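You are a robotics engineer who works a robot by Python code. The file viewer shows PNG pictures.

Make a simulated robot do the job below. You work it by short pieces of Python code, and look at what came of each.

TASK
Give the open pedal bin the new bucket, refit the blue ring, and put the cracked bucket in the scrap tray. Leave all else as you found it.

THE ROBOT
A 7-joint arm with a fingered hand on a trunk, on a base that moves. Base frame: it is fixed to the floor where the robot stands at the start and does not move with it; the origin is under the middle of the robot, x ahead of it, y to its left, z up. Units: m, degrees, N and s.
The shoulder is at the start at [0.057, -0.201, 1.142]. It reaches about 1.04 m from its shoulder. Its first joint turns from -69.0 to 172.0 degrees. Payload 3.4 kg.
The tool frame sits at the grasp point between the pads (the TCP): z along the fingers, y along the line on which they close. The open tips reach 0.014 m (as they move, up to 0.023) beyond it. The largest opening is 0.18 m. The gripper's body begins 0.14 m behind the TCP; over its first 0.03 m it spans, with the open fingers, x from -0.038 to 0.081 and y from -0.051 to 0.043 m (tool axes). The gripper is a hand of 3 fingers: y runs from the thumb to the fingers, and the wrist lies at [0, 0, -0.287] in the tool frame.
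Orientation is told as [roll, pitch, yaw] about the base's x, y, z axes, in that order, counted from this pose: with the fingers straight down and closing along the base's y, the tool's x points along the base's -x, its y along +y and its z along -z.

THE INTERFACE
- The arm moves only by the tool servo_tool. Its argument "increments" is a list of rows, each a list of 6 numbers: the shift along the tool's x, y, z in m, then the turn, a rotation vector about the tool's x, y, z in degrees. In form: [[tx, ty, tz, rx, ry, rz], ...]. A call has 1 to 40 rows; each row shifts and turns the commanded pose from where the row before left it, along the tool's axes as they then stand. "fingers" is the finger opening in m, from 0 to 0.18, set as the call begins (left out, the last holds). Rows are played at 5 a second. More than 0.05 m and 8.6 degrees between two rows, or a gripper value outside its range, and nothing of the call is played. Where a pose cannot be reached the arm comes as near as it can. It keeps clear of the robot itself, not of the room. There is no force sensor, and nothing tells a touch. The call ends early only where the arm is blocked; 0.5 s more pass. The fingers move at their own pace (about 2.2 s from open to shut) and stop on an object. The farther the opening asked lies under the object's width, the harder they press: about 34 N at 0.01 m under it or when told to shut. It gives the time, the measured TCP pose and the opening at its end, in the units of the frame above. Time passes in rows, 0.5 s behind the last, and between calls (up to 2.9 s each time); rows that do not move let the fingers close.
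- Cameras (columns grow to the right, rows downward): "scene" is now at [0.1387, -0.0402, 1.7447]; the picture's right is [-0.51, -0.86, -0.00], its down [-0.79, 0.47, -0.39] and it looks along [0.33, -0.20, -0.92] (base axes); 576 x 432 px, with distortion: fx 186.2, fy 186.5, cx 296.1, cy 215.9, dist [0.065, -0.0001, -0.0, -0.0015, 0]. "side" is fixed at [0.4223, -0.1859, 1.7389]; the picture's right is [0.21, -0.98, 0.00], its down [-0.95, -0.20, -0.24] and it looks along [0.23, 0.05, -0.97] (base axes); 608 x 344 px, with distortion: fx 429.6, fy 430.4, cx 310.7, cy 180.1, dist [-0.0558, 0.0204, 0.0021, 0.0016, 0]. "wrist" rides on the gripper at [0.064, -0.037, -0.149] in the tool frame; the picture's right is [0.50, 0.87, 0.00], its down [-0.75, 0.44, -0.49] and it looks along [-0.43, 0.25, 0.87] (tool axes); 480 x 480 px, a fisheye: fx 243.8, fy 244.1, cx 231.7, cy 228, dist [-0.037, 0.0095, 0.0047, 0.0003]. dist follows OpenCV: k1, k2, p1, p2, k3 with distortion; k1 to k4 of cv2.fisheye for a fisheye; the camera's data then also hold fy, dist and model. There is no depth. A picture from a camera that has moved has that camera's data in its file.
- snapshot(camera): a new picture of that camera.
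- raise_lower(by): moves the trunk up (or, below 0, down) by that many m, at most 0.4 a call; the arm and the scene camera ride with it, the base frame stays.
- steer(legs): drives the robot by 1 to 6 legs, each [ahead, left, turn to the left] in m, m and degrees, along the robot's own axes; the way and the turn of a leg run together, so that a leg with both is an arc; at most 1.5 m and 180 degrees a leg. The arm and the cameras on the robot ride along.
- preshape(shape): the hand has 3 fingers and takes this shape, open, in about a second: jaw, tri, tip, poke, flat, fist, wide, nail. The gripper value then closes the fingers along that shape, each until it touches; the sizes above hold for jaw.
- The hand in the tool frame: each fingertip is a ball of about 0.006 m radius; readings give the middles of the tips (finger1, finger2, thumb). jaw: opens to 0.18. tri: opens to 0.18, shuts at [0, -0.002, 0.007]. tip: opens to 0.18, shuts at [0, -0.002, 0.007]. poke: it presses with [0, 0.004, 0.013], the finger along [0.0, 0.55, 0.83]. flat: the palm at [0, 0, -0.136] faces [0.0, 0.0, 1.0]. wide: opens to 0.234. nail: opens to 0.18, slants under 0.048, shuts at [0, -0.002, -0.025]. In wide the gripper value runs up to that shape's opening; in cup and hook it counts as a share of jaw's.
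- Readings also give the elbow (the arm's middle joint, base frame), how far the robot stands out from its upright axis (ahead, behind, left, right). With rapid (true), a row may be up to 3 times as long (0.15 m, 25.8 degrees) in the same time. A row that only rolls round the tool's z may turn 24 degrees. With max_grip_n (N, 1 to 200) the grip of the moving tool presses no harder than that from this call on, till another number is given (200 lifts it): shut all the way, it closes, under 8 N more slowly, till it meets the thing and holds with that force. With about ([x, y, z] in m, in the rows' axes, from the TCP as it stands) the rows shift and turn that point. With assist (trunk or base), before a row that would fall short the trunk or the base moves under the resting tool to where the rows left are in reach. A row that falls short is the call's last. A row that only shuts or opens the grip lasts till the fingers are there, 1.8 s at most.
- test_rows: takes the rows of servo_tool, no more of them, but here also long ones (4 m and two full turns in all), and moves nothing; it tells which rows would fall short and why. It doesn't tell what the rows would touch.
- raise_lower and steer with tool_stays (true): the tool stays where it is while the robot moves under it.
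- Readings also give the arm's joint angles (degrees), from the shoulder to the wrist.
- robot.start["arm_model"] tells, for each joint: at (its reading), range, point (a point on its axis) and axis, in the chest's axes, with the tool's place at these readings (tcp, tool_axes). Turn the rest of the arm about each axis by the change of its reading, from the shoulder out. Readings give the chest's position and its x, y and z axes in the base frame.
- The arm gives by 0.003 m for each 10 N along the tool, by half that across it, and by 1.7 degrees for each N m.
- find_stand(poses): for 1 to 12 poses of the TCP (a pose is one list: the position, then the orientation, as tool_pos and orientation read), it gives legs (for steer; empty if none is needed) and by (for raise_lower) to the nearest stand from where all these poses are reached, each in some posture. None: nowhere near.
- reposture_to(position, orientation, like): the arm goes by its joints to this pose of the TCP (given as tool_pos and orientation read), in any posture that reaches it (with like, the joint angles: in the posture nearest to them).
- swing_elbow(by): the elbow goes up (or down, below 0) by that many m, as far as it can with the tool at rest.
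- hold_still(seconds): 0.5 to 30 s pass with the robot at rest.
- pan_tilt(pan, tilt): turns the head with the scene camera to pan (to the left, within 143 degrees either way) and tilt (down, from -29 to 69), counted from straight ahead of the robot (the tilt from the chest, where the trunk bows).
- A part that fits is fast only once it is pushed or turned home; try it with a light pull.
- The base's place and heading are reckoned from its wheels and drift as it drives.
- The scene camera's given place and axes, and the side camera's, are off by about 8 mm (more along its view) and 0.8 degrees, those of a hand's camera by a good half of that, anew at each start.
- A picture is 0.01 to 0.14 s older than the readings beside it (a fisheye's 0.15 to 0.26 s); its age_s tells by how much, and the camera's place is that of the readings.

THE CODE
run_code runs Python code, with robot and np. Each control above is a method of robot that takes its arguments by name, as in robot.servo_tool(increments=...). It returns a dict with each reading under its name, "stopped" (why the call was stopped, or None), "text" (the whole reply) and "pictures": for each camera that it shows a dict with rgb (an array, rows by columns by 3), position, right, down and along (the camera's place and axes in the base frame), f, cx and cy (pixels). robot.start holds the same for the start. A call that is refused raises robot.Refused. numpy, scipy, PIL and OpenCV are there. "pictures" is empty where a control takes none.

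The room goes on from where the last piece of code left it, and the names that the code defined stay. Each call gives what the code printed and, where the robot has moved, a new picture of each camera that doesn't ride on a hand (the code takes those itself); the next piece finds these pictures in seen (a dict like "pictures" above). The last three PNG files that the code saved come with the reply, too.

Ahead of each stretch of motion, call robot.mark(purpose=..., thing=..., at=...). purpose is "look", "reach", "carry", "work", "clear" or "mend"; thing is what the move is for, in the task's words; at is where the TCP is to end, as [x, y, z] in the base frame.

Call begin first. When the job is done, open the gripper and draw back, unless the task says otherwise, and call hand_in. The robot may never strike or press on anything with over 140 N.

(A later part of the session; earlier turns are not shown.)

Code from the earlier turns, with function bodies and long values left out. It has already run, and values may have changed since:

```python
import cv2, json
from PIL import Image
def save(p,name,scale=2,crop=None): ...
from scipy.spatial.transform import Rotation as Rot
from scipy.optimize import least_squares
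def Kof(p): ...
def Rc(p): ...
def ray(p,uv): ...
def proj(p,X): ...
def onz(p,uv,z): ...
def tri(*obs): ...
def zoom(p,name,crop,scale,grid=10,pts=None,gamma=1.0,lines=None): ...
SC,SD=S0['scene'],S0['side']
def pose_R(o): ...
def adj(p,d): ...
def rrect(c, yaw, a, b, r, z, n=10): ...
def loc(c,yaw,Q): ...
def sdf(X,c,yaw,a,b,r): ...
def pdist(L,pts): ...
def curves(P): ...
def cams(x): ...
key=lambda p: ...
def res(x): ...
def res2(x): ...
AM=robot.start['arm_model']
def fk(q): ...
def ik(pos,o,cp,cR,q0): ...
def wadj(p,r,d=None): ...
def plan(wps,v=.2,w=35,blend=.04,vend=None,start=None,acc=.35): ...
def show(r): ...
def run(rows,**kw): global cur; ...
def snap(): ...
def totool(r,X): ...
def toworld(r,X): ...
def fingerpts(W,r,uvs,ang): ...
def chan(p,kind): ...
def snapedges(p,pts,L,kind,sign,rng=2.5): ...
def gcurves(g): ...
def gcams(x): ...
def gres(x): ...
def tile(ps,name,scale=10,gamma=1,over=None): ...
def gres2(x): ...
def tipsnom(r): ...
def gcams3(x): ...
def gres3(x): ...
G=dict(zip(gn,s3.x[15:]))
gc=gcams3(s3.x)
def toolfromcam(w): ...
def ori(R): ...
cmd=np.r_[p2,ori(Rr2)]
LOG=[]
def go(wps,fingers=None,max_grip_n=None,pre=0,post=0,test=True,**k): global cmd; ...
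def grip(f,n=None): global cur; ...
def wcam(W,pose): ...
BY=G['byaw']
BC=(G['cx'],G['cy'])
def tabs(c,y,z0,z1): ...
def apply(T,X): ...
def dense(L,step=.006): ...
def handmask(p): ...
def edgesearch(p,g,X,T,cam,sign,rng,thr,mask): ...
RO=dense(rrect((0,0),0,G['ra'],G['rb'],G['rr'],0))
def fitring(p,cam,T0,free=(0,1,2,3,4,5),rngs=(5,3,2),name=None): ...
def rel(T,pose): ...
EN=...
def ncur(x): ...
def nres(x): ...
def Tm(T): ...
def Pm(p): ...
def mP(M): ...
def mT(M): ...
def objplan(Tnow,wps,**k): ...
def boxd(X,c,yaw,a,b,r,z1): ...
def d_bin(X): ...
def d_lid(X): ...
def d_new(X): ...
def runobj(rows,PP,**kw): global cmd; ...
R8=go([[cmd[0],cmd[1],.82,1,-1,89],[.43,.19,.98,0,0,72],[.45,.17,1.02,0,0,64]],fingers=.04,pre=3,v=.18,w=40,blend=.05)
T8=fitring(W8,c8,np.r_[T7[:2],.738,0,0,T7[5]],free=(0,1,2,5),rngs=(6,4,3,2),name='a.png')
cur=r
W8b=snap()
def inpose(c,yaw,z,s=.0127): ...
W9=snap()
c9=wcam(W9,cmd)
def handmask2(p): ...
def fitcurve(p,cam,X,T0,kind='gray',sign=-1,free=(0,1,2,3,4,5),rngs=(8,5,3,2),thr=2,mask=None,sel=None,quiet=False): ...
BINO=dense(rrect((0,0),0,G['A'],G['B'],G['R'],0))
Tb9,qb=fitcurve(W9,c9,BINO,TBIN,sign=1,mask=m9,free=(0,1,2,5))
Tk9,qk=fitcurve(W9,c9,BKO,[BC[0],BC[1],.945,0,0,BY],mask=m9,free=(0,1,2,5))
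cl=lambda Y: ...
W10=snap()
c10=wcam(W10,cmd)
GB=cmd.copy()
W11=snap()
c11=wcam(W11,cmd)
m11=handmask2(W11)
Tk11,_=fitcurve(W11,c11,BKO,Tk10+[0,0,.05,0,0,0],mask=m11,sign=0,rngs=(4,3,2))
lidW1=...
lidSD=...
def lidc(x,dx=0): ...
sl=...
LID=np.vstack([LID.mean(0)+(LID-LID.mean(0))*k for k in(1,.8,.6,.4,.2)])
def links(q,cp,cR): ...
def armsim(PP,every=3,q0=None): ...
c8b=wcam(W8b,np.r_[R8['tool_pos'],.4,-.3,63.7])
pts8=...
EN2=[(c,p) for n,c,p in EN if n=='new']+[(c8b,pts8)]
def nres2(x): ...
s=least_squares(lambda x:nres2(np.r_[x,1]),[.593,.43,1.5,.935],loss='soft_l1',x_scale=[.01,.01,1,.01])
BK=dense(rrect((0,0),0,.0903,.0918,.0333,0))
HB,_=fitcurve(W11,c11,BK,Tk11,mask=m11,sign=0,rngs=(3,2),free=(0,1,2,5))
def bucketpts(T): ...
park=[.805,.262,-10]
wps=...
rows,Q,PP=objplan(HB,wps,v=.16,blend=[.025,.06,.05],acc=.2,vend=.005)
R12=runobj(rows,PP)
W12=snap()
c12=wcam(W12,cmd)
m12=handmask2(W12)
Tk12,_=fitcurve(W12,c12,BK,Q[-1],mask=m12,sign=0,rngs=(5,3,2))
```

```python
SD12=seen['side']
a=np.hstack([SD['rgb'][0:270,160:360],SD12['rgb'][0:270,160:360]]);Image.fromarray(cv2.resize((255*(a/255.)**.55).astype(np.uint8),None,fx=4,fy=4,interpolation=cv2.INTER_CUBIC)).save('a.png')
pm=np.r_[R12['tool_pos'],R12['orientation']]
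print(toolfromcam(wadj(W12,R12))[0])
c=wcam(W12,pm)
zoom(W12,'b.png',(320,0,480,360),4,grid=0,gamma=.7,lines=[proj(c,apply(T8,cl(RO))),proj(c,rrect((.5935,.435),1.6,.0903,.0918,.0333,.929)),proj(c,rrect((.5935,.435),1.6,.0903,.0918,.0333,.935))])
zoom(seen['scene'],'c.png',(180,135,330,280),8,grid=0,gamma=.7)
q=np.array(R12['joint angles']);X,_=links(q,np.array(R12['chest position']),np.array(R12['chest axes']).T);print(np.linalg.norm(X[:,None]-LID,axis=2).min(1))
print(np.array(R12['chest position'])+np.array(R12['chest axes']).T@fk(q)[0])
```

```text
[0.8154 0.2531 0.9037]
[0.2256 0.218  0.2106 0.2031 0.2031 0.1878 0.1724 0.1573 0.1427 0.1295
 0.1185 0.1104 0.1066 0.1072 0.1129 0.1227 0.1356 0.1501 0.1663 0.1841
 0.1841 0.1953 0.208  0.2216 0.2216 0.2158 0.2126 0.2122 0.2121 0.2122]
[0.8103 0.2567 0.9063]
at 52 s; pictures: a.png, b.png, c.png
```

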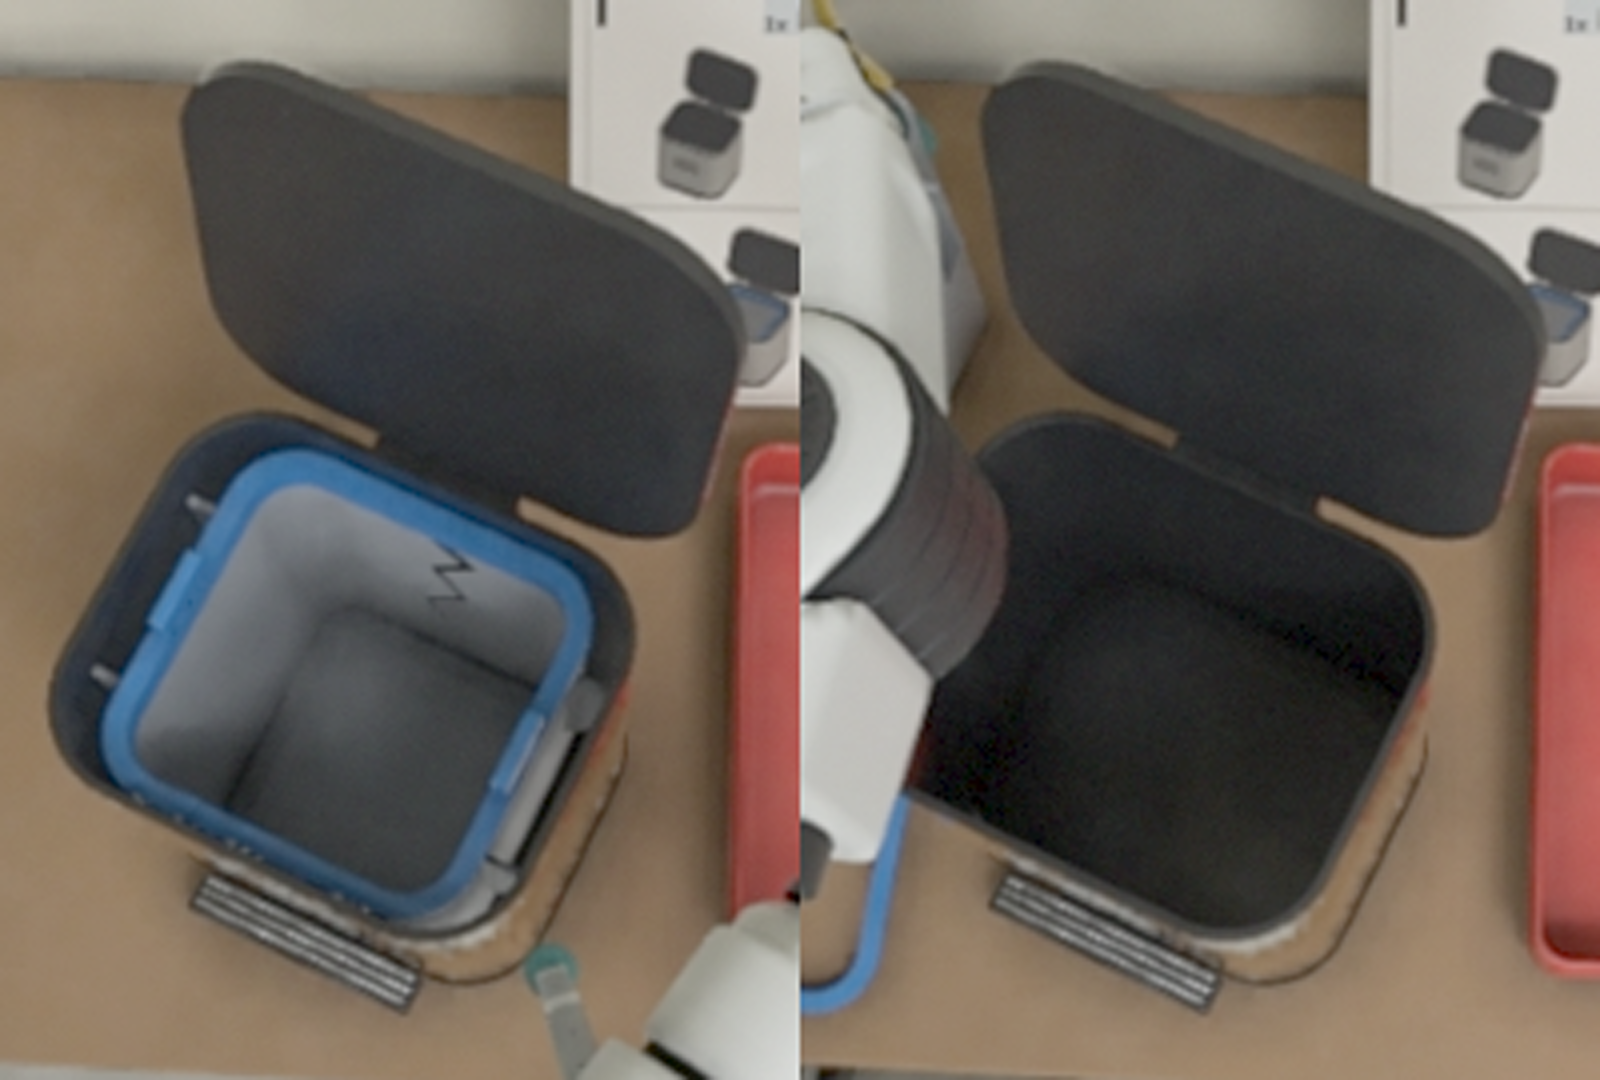

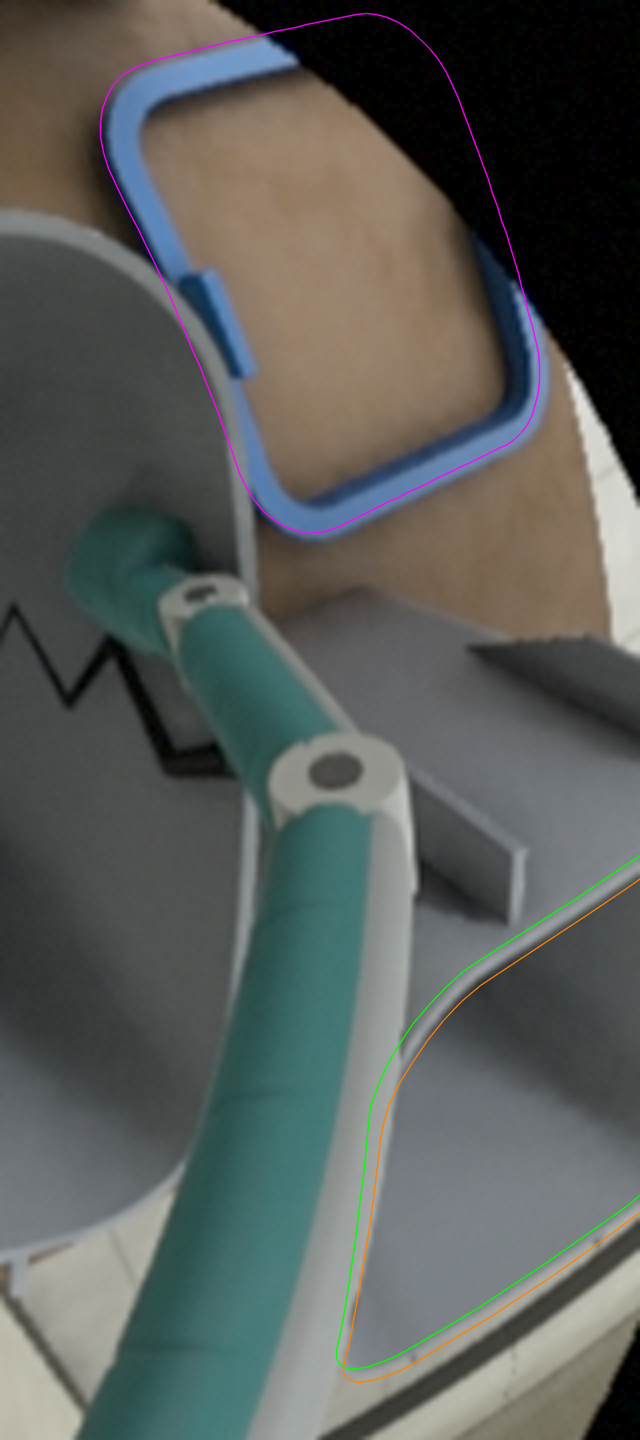

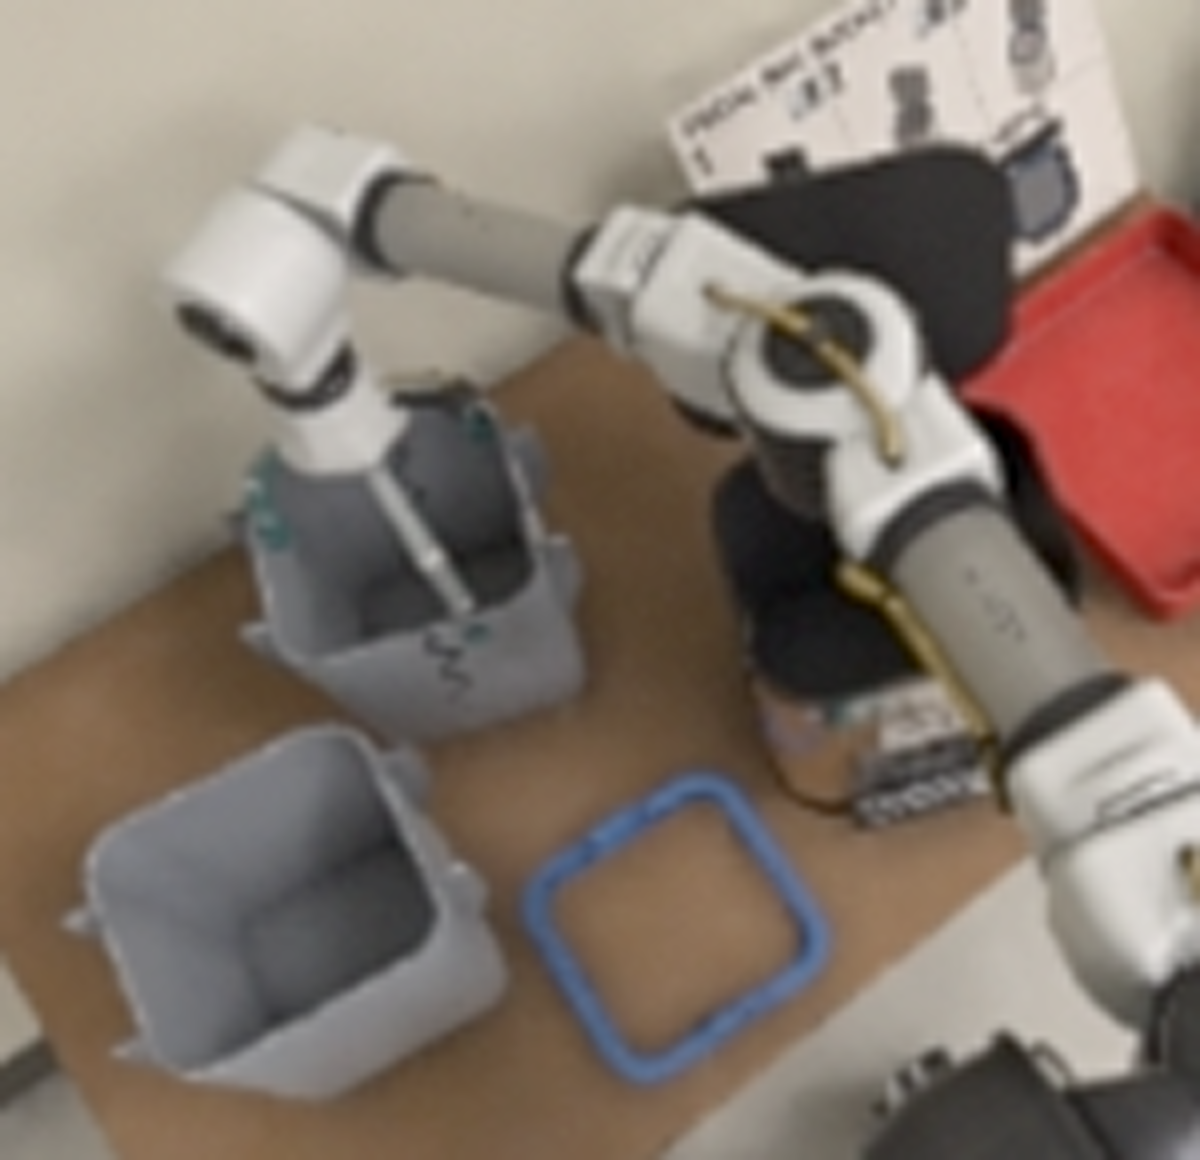

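```python
PARK=cmd.copy();TPARK=np.r_[Tk12[:2],.9335,0,0,Tk12[5]]
robot.mark(purpose='clear',thing='cracked bucket',at=[float(cmd[0]),float(cmd[1]),0.99])
GN=inpose((.5935,.435),1.6,.902,s=.012);print(GN)
wps=[np.r_[cmd[:2],1.0,cmd[3:]],np.r_[GN[:2],1.0,GN[3:]],GN]
rows,Q=plan(wps,start=list(cmd),v=.17,blend=.045);armsim(Q,5);print(len(rows),robot.test_rows(increments=rows)['text'])
k=int(np.argmax(Q[:,2]>.975));print(k,Q[k])
r=robot.servo_tool(increments=[[0.]*6]*3,fingers=.135);cur=r;show(r)
```

```text
[ 0.6022  0.4268  0.902   0.      0.     46.6   ]
0 [0.8134 0.2539 0.8982] [ 85.   6. -98.  41. -88.  80.  90.] [0.55 0.02 1.25] lid 0.101 at 12
5 [0.7747 0.2855 1.    ] [ 93.   8. -95.  54. -85.  87.  98.] [0.55 0.01 1.3 ] lid 0.171 at 11
10 [0.6474 0.3898 1.    ] [ 94.   3. -95.  72. -86.  86. 114.] [0.55 0.05 1.31] lid 0.225 at 6
15 [0.6022 0.4268 0.9081] [  87.   -2. -100.   73.  -91.   80.  119.] [0.55 0.08 1.26] lid 0.213 at 5
16 [0.6022 0.4268 0.902 ] [  86.   -2. -100.   72.  -91.   79.  118.] [0.55 0.08 1.26] lid 0.212 at 5
16 every row is in reach
fingertips at the last pose, as now bent (base frame): [[0.514, 0.4, 0.898], [0.625, 0.517, 0.899], [0.671, 0.362, 0.898]]
4 [ 0.7995  0.2653  0.9941  0.      0.     35.8769]
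{'stopped': None, 't': 54.1, 'tool_pos': [0.8148, 0.2538, 0.8963], 'orientation': [0.0, 0.0, 34.8], 'width': 0.1358, 'fingertips': [[0.0636, 0.037, 0.0083], [-0.0627, 0.0369, 0.0074], [0.0001, -0.0743, 0.0079]], 'joint angles': [85.1, 6.7, -97.7, 43.2, -88.0, 79.9, 92.0], 'elbow': [0.5504, 0.0215, 1.2485]}
at 54 s; pictures: scene, side
```

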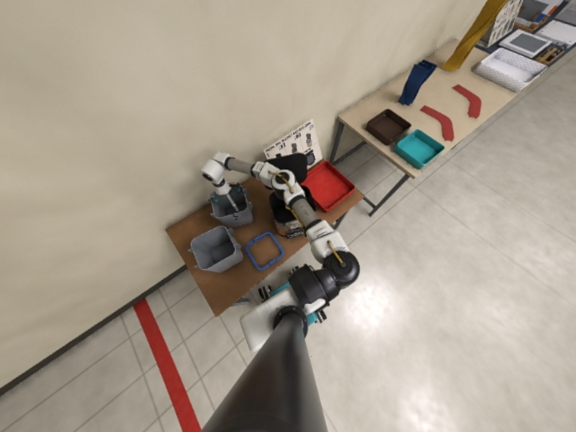

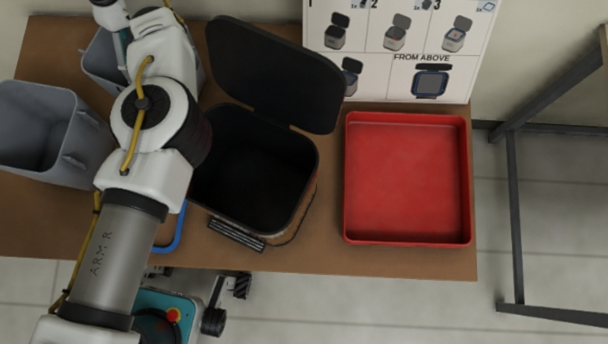

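```python
W13=snap();TPARK,_=fitcurve(W13,wcam(W13,cmd),BK,TPARK,mask=handmask2(W13),sign=0,rngs=(5,3,2),free=(0,1,2,5))
robot.mark(purpose='reach',thing='new bucket',at=[float(x) for x in GN[:3]])
R14=go(wps,v=.17,blend=.045)
W14=snap();c14=wcam(W14,cmd);m14=handmask2(W14)
Tn14,_=fitcurve(W14,c14,BK,[.5935,.435,.933,0,0,1.6],mask=m14,sign=0,rngs=(8,5,3,2),free=(0,1,2,5));print(rel(Tn14,cmd)[0])
zoom(W14,'a.png',(0,0,480,480),3,grid=0,gamma=.8,lines=[proj(c14,apply(Tn14,cl(BK)))])
```

```text
[ 0.8035  0.2626  0.9344  0.      0.     -9.9149] n 72 med 0.23
{'stopped': None, 't': 58.0, 'tool_pos': [0.6038, 0.4266, 0.9048], 'orientation': [0.3, 0.0, 46.5], 'width': 0.1367, 'fingertips': [[0.0636, 0.037, 0.0083], [-0.065, 0.0369, 0.0067], [0.0001, -0.0743, 0.0079]], 'joint angles': [86.4, -2.2, -99.4, 72.9, -91.6, 79.7, 119.2], 'elbow': [0.5468, 0.0773, 1.2547]}
16 rows; read - cmd [ 0.0016 -0.0002  0.0028  0.3     0.     -0.1   ]
[0.592 0.436 0.929 0.    0.    1.503] n 65 med 0.21
[ 0.0003  0.0138 -0.027 ]
at 58 s; pictures: scene, side, a.png
```

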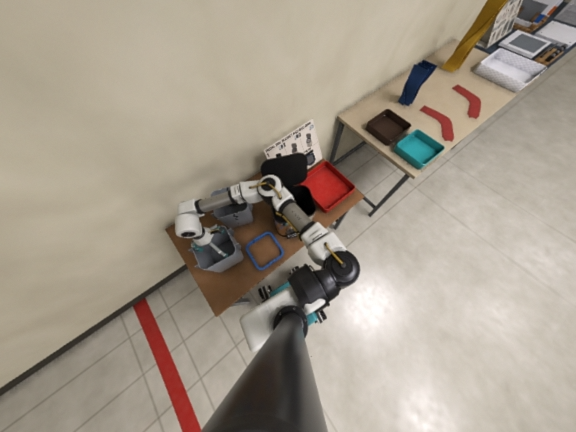

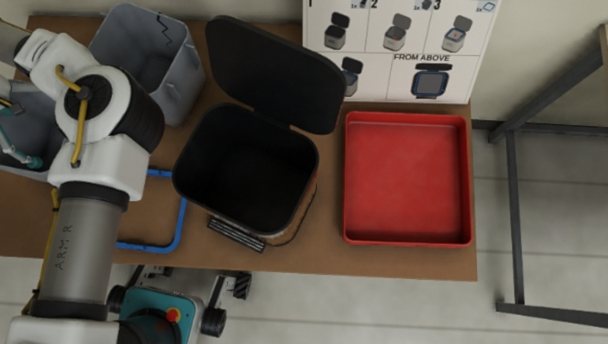

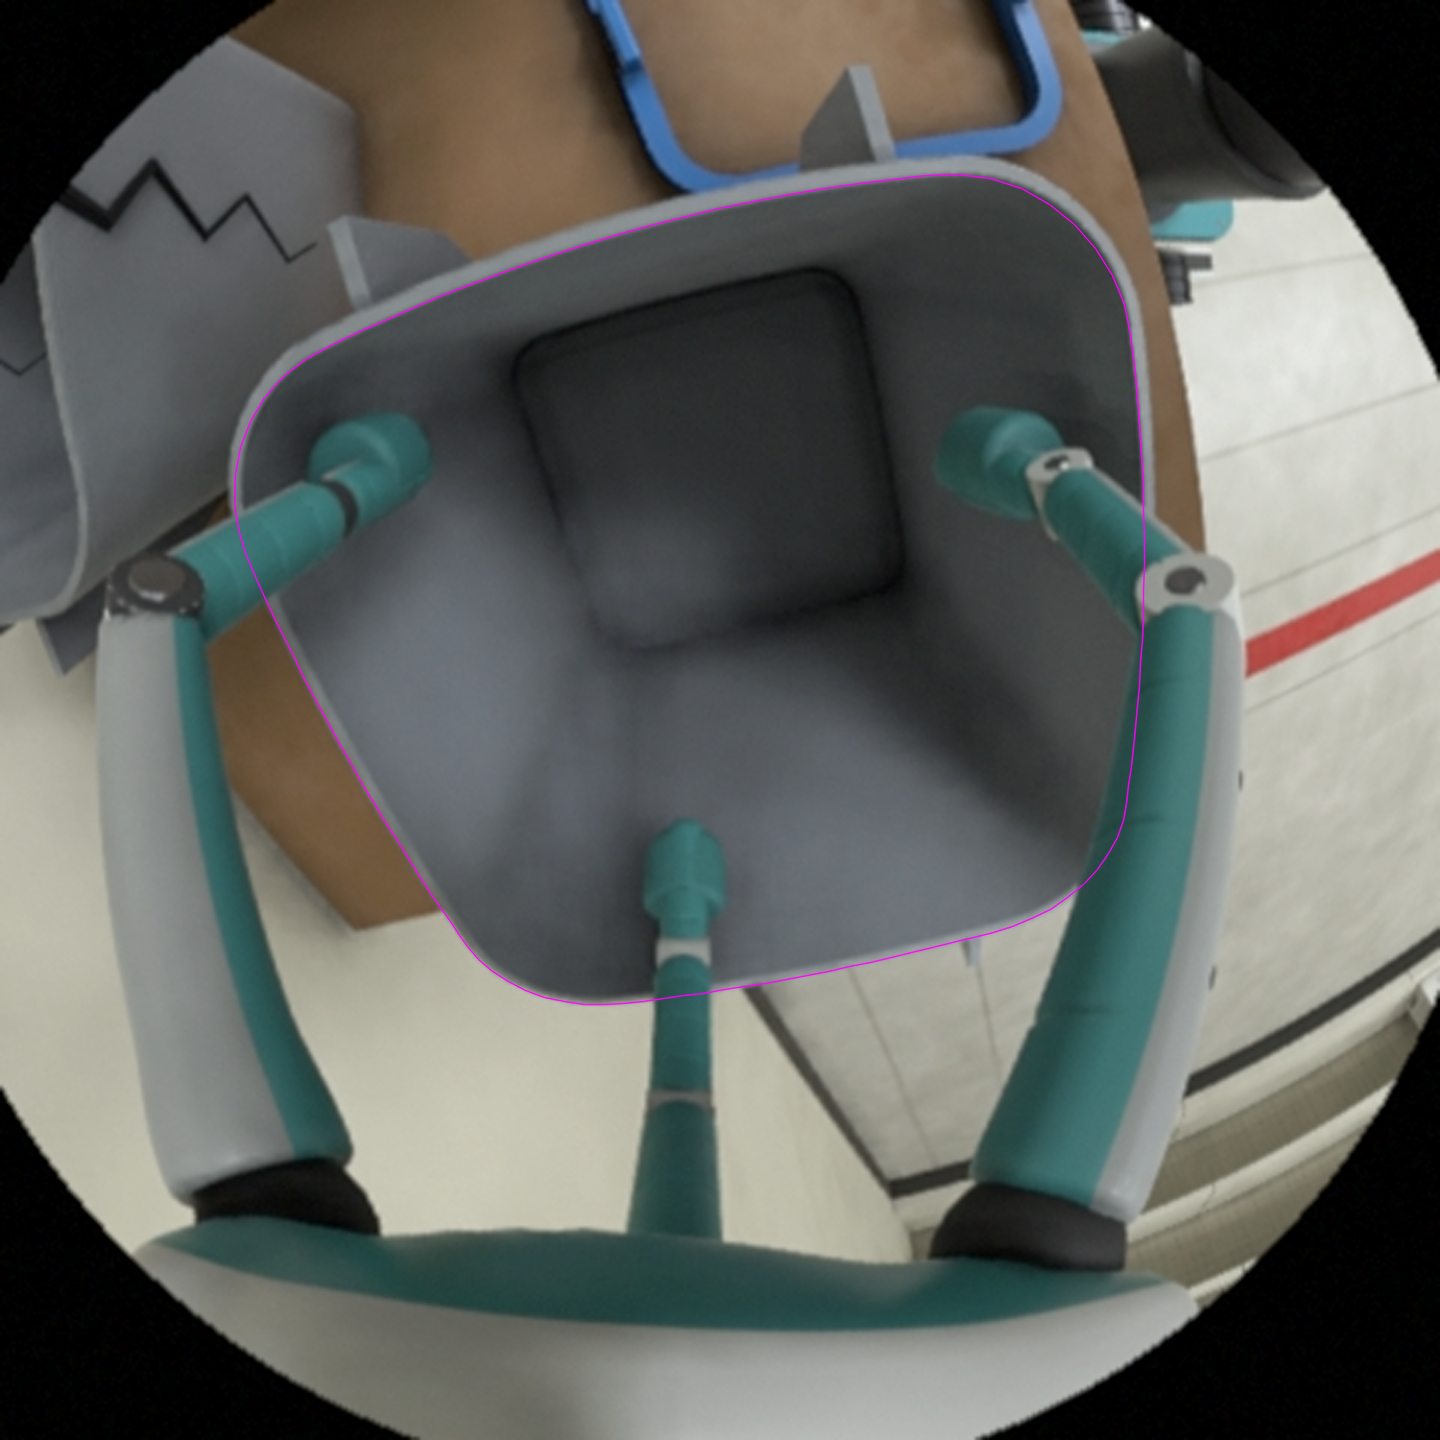

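```python
R15=grip(0.205)
W15=snap();c15=wcam(W15,cmd);m15=handmask2(W15)
BKI=dense(rrect((0,0),0,.0903-.003,.0918-.003,.0333-.003,0))
def fitbucket(W,cam,T0,free=(0,1,2,3,4,5),rngs=(3,2,1.5),name=None):
    g=chan(W,'gray');T=np.array(T0,float);free=list(free);mask=handmask2(W)
    for rng in rngs:
        o=[(BK[i],q,n) for i,q,n in edgesearch(W,g,BK,T,cam,0,rng,2,mask)]+[(BKI[i],q,n) for i,q,n in edgesearch(W,g,BKI,T,cam,1,rng,2,mask) if q[1]<200]
        Y,q,n=[np.array(a) for a in zip(*o)]
        def f(y):
            U=T.copy();U[free]=y;return ((proj(cam,apply(U,Y))-q)*n).sum(1)
        s=least_squares(f,T[free],loss='cauchy',f_scale=.5,x_scale=np.array([.01,.01,.01,1,1,1])[free]);T[free]=s.x
    print('bucket',T,'n',len(q),'med',np.median(np.abs(s.fun)).round(2))
    if name: zoom(W,name,(0,0,480,400),3,grid=0,gamma=.7,pts=q,lines=[proj(cam,apply(T,cl(BK))),proj(cam,apply(T,cl(BKI)))])
    return T
Hrel=np.linalg.inv(Pm(GB+[0,0,.05,0,0,0]))@Tm(HB)
Tn15=fitbucket(W15,c15,mT(Pm(cmd)@Hrel),name='a.png');print(rel(Tn15,cmd)[0],Tn15[5]-cmd[5])
T11=fitbucket(W11,c11,HB);print(rel(T11,GB+[0,0,.05,0,0,0])[0],T11[5]-GB[5])
T10=fitbucket(W10,c10,HB-[0,0,.05,0,0,0]);T9=fitbucket(W9,c9,Tk9)
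```

```text
{'stopped': None, 't': 63.1, 'tool_pos': [0.6034, 0.4272, 0.9038], 'orientation': [0.2, 0.0, 46.5], 'width': 0.1634, 'fingertips': [[0.0824, 0.0481, 0.0052], [-0.0812, 0.0473, 0.0052], [0.0003, -0.093, 0.0057]], 'joint angles': [86.4, -2.2, -99.4, 72.9, -91.6, 79.7, 119.3], 'elbow': [0.5468, 0.0773, 1.2547]}
read - cmd [ 0.0012  0.0004  0.0018  0.2     0.     -0.1   ]
bucket [ 0.5911  0.4336  0.931   0.1159 -0.6632  1.6423] n 98 med 0.26
[ 0.0027  0.0127 -0.029 ] -44.95769640074304
bucket [  0.5926  -0.0362   1.0007  -0.2859   0.4444 -13.355 ] n 109 med 0.24
[ 0.0018  0.0118 -0.0307] -45.06212991927363
bucket [  0.5924  -0.036    0.9506  -0.0433   0.1564 -13.4249] n 103 med 0.1
bucket [  0.594   -0.0378   0.9481  -0.06     0.1149 -13.1919] n 113 med 0.13
at 64 s; pictures: scene, side, a.png
```

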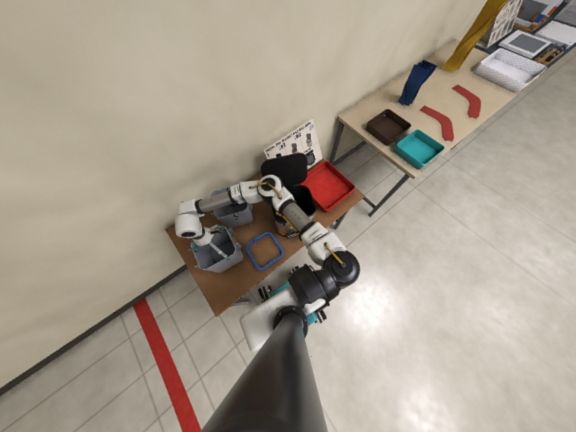

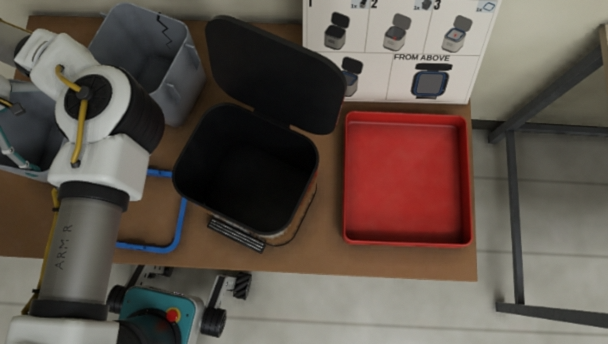

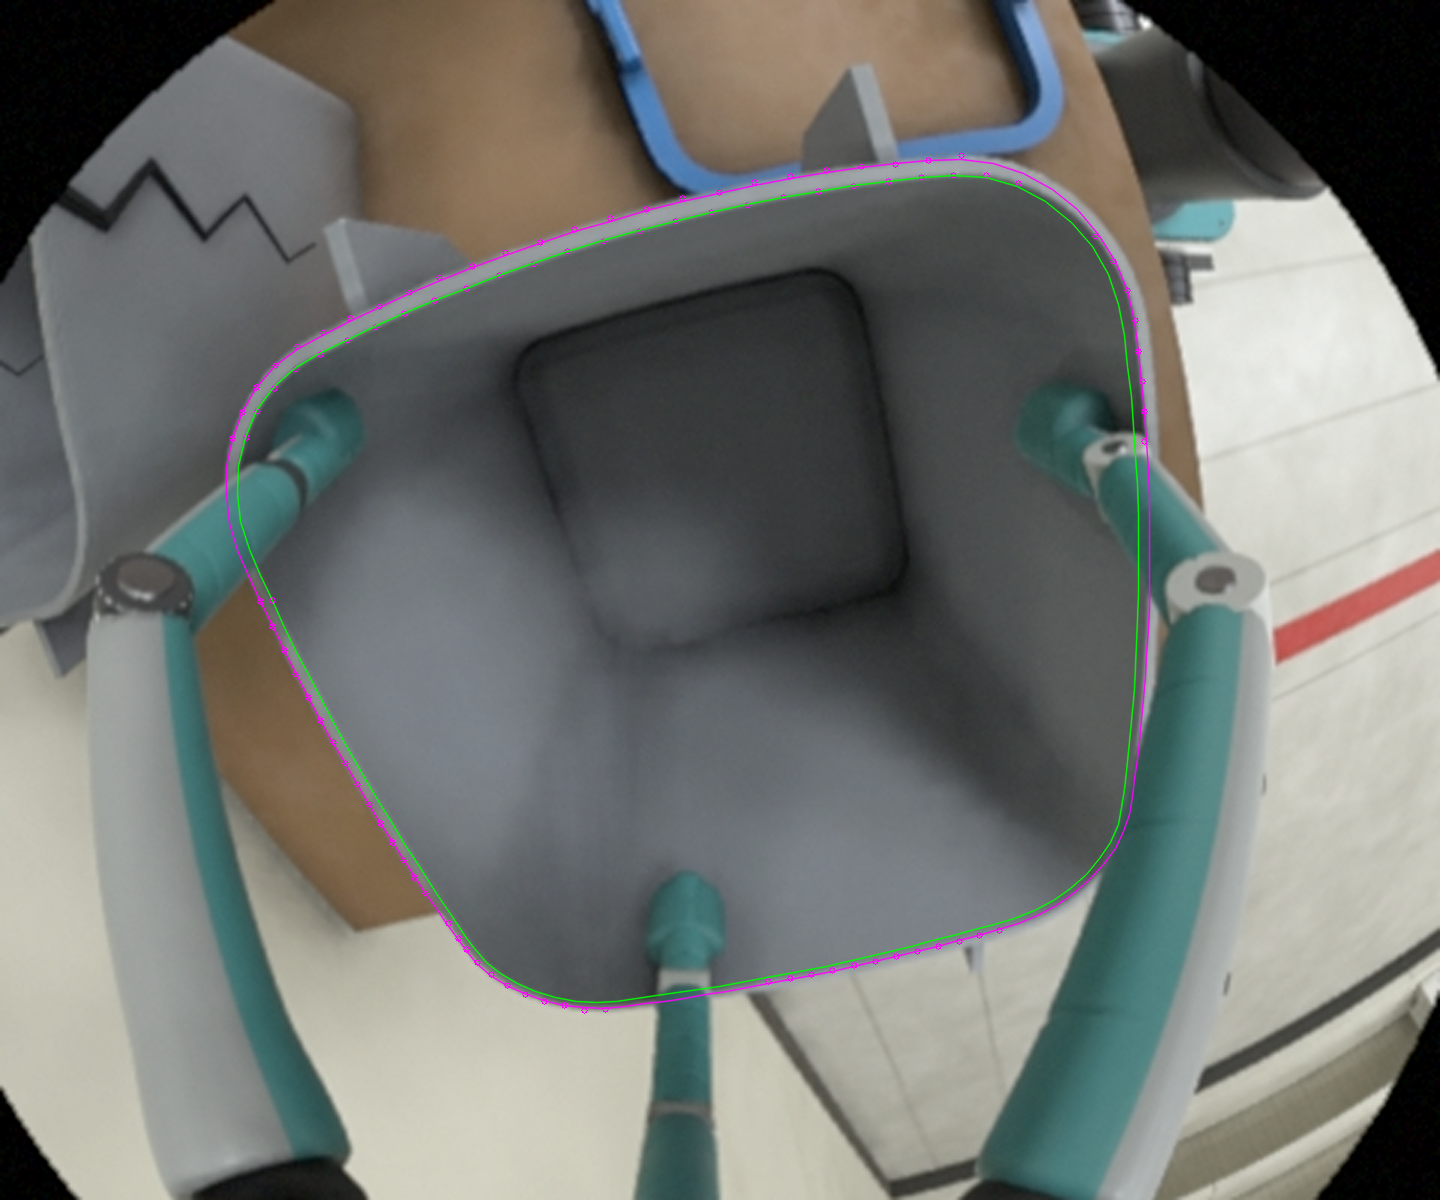

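```python
HN=Tn15.copy();HN[3:5]=0
SEAT=np.array([.5930,-.0362,.9505,0,0,-13.35])
wps=[[HN[0],HN[1],1.2,0,0,HN[5]],list(loc(SEAT[:2],BY,[-.025,.2,1.235]))+[0,0,-8],[SEAT[0]-.002,SEAT[1],1.235,0,0,SEAT[5]],[SEAT[0],SEAT[1],1.11,0,0,SEAT[5]]]
rows,Q,PP=objplan(HN,wps,v=.16,blend=[.1,.08,.025],acc=.25);print(len(rows))
armsim(PP,6)
def d_park(X): return boxd(X,TPARK[:2],TPARK[5],.0903,.114,.02,.935).min()
for q in Q[::2]:
    X=bucketpts(q);print(q[[0,1,2,5]],round(np.linalg.norm(X[:,None]-LID,axis=2).min(),3),round(d_bin(X),3),round(d_park(X),3))
print(robot.test_rows(increments=rows)['text'])
```

```text
30
0 [0.6022 0.4268 0.902 ] [  86.   -2. -100.   73.  -92.   79.  119.] [0.55 0.08 1.26] lid 0.210 at 5
6 [0.6022 0.4268 1.0518] [ 97.  -1. -92.  75. -83.  90. 119.] [0.55 0.07 1.34] lid 0.254 at 3
12 [0.6105 0.3264 1.1839] [107.  13. -85.  82. -76. 100. 119.] [ 0.53 -0.01  1.4 ] lid 0.299 at 3
18 [0.62   0.1401 1.2043] [107.  37. -83.  94. -75. 105. 113.] [ 0.48 -0.17  1.39] lid 0.262 at 29
24 [ 0.6005 -0.043   1.1946] [107.  61. -83.  99. -78. 110.  99.] [ 0.37 -0.29  1.36] lid 0.223 at 29
30 [ 0.602  -0.0456  1.081 ] [ 97.  65. -87. 105. -85.  98.  99.] [ 0.36 -0.3   1.32] lid 0.154 at 29
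[0.5911 0.4336 0.931  1.6423] 0.291 0.222 0.048
[0.5911 0.4336 0.9583 1.6423] 0.285 0.222 0.049
[0.5911 0.4336 1.0178 1.6423] 0.277 0.222 0.051
[0.5911 0.4336 1.0808 1.6423] 0.277 0.223 0.053
[0.5916 0.4276 1.1432 1.4304] 0.272 0.23 0.054
[0.5947 0.3921 1.1931 0.1569] 0.245 0.212 0.067
[ 0.5998  0.3339  1.213  -1.9264] 0.196 0.158 0.075
[ 0.6052  0.2724  1.2209 -4.1258] 0.142 0.103 0.078
[ 0.6099  0.2109  1.2285 -6.2995] 0.086 0.059 0.084
[ 0.6102  0.1487  1.2333 -8.2958] 0.047 0.052 0.088
[  0.6055   0.0865   1.235  -10.0738] 0.041 0.054 0.093
[  0.5982   0.0244   1.235  -11.7325] 0.037 0.054 0.12
[  0.5915  -0.0335   1.2236 -13.2788] 0.027 0.043 0.157
[  0.5921  -0.0362   1.1644 -13.35  ] 0.015 -0.017 0.14
[  0.5928  -0.0362   1.1256 -13.35  ] 0.014 -0.04 0.137
[  0.593   -0.0362   1.11   -13.35  ] 0.014 -0.039 0.136
every row is in reach
fingertips at the last pose, as now bent (base frame): [[0.507, -0.049, 1.076], [0.646, 0.034, 1.076], [0.65, -0.126, 1.074]]
at 66 s; pictures: scene, side
```

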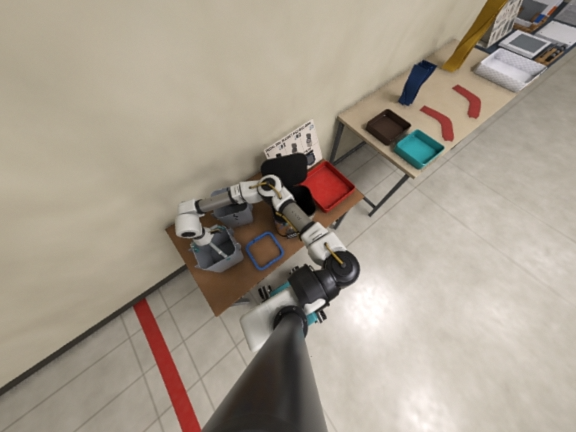

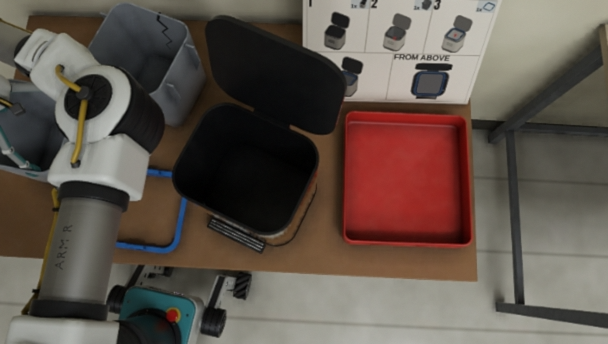

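```python
robot.mark(purpose='carry',thing='new bucket',at=[0.602,-0.0456,0.92])
R16=runobj(rows,PP)
W16=snap();c16=wcam(W16,cmd)
Tn16=fitbucket(W16,c16,Q[-1],name='a.png');print(rel(Tn16,cmd)[0])
zoom(seen['side'],'b.png',(130,40,350,270),5,grid=0,gamma=.6)
```

```text
{'stopped': None, 't': 73.1, 'tool_pos': [0.6009, -0.0454, 1.0816], 'orientation': [0.2, -0.1, 31.5], 'width': 0.1637, 'fingertips': [[0.0822, 0.0475, 0.0055], [-0.0814, 0.0468, 0.005], [0.0003, -0.093, 0.0057]], 'joint angles': [102.3, 64.4, -93.1, 106.1, -83.4, 95.5, 100.5], 'elbow': [0.3552, -0.3006, 1.3315]}
30 rows; read - cmd [-0.0011  0.0002  0.0006  0.2    -0.1    -0.1077]
bucket [  0.5926  -0.036    1.1121   0.0673   0.0713 -13.3128] n 102 med 0.18
[ 0.003   0.0132 -0.0312]
at 74 s; pictures: scene, side, a.png, b.png
```

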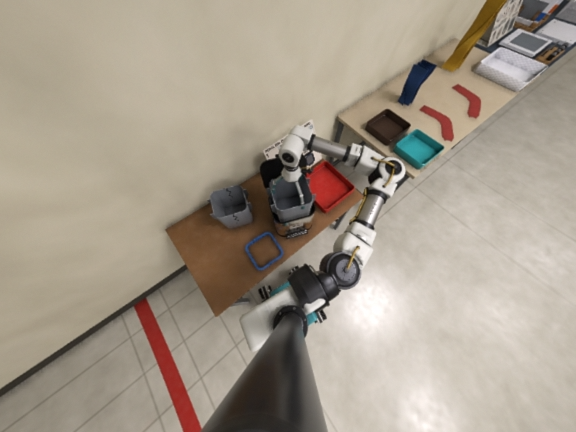

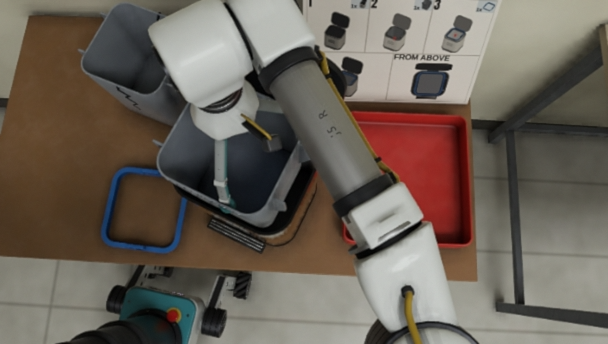

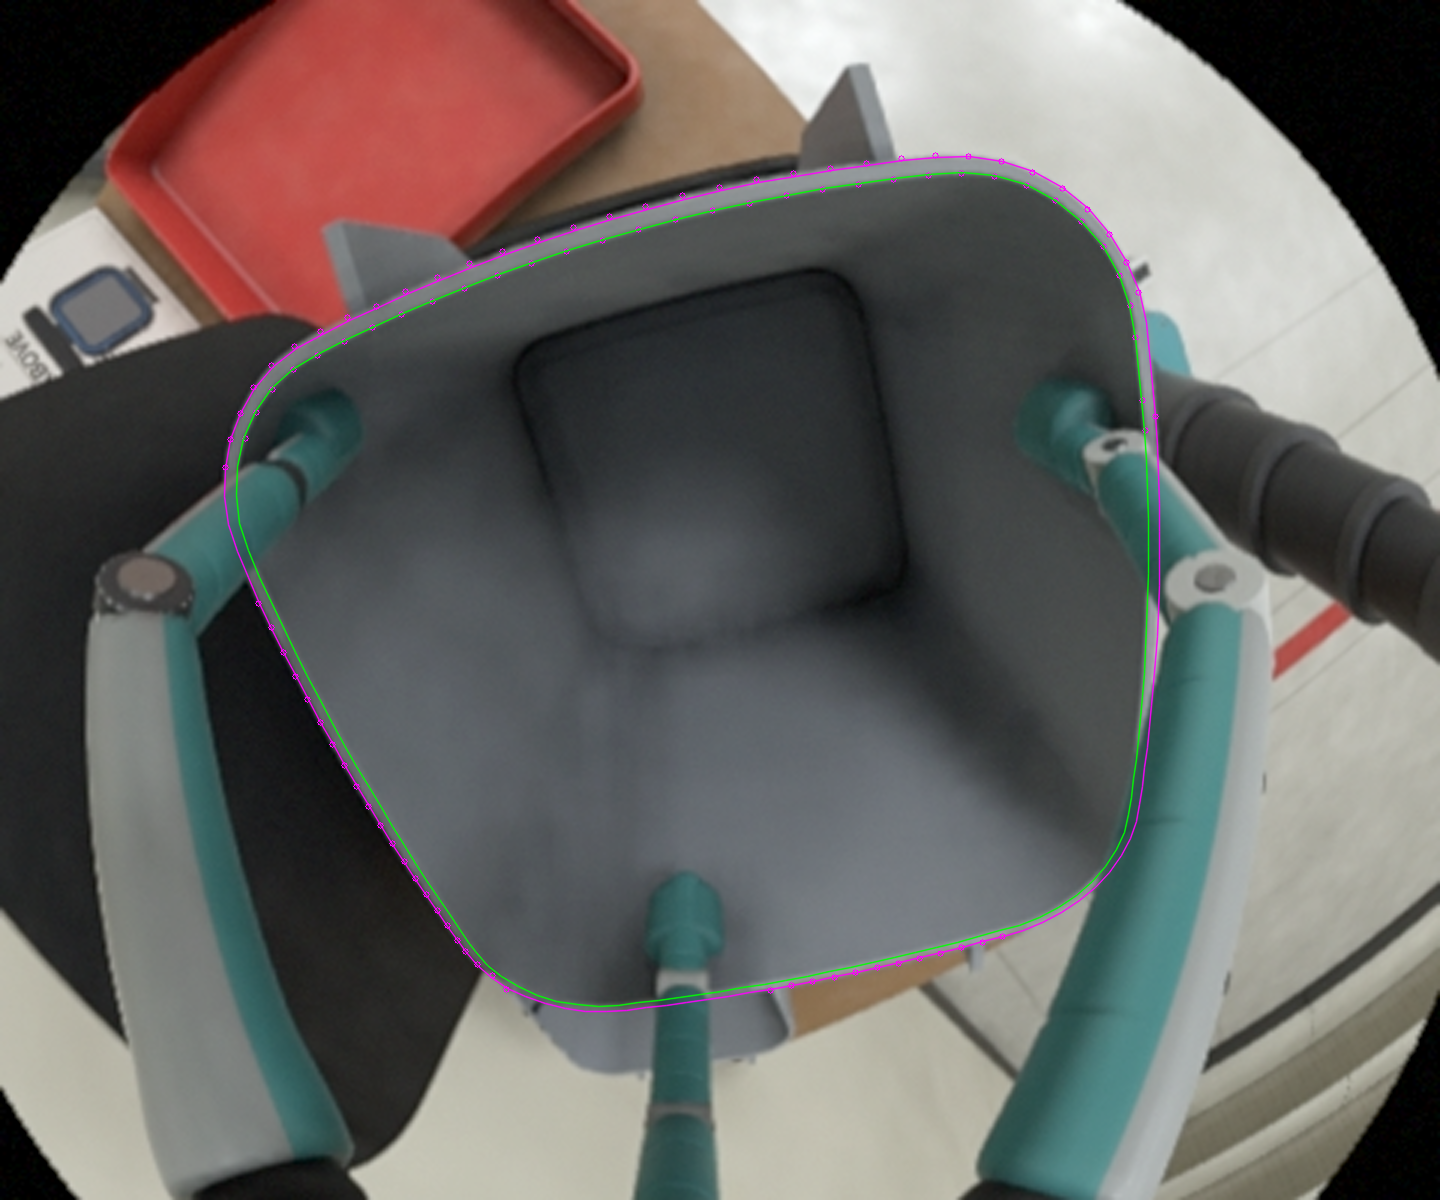

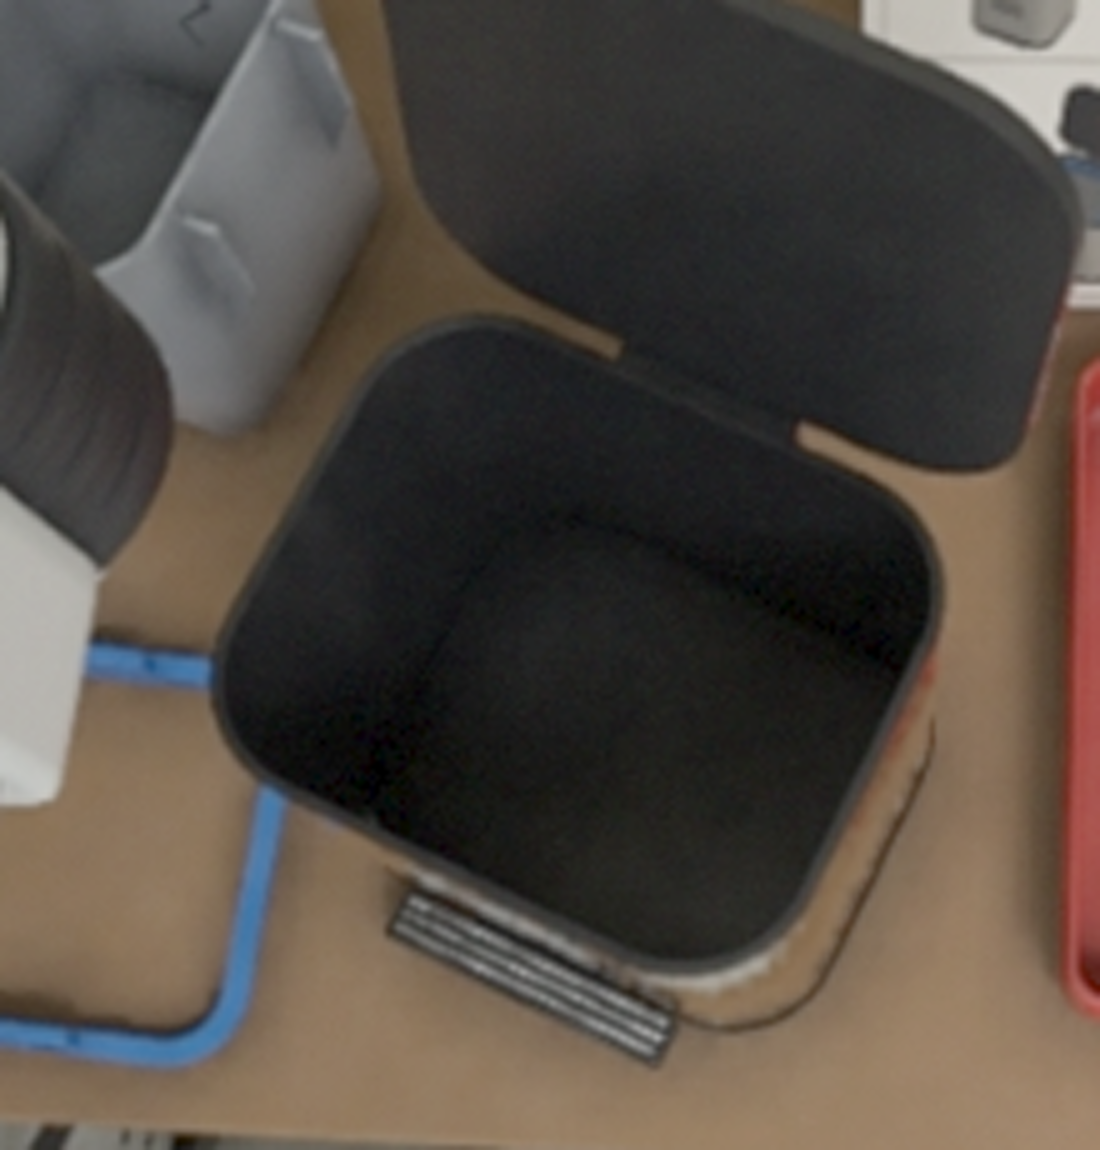

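```python
tgt=np.r_[cmd[:2],cmd[2]-(Tn16[2]-.9505)-.004,cmd[3:]];print(tgt)
robot.mark(purpose='work',thing='new bucket',at=[float(x) for x in tgt[:3]])
R17=go([tgt],v=.09,acc=.1,vend=.005)
W17=snap();pm=np.r_[cmd[:2],R17['tool_pos'][2],cmd[3:]];c17=wcam(W17,pm)
Tn17=fitbucket(W17,c17,mT(Pm(pm)@np.linalg.inv(Pm(LOG[-2][0]))@Tm(Tn16)));print(rel(Tn17,pm)[0])
def fitbin(W,c,T0=None):
    sel=~((BINO[:,0]>.07))
    return fitcurve(W,c,BINO,Tb9 if T0 is None else T0,sign=1,mask=handmask2(W),free=(0,1,2,5),rngs=(6,4,2,1.5),sel=sel)[0]
Tb17=fitbin(W17,c17);Tb10=fitbin(W10,c10);Tb9b=fitbin(W9,c9)
print('now',Tn17-Tb17,'\nold',T10-Tb10,T9-Tb9b)
a=np.hstack([W10['rgb'],W17['rgb']]);Image.fromarray(cv2.resize((255*(a/255.)**.6).astype(np.uint8),None,fx=2,fy=2,interpolation=cv2.INTER_CUBIC)).save('a.png')
```

```text
[ 0.602  -0.0456  0.9153  0.      0.     31.6077]
{'stopped': None, 't': 77.5, 'tool_pos': [0.6011, -0.0461, 0.9173], 'orientation': [0.0, -0.2, 31.3], 'width': 0.1637, 'fingertips': [[0.0822, 0.0475, 0.0055], [-0.081, 0.0478, 0.0046], [0.0003, -0.093, 0.0057]], 'joint angles': [89.6, 63.7, -101.7, 105.4, -94.3, 77.7, 100.9], 'elbow': [0.3645, -0.3001, 1.2868]}
14 rows; read - cmd [-0.0009 -0.0005  0.002   0.     -0.2    -0.3077]
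bucket [  0.5926  -0.036    0.9485   0.098    0.339  -13.2838] n 101 med 0.13
[ 0.0029  0.0132 -0.0312]
[  0.5922  -0.0355   0.9698   0.       0.     -13.0267] n 37 med 0.11
[  0.5929  -0.0359   0.9707   0.       0.     -13.3233] n 34 med 0.12
[  0.5925  -0.0361   0.9687   0.       0.     -13.3065] n 33 med 0.11
now [ 0.0004 -0.0004 -0.0213  0.098   0.339  -0.257 ] 
old [-0.0005 -0.     -0.0201 -0.0433  0.1564 -0.1016] [ 0.0016 -0.0016 -0.0206 -0.06    0.1149  0.1147]
at 78 s; pictures: scene, side, a.png
```

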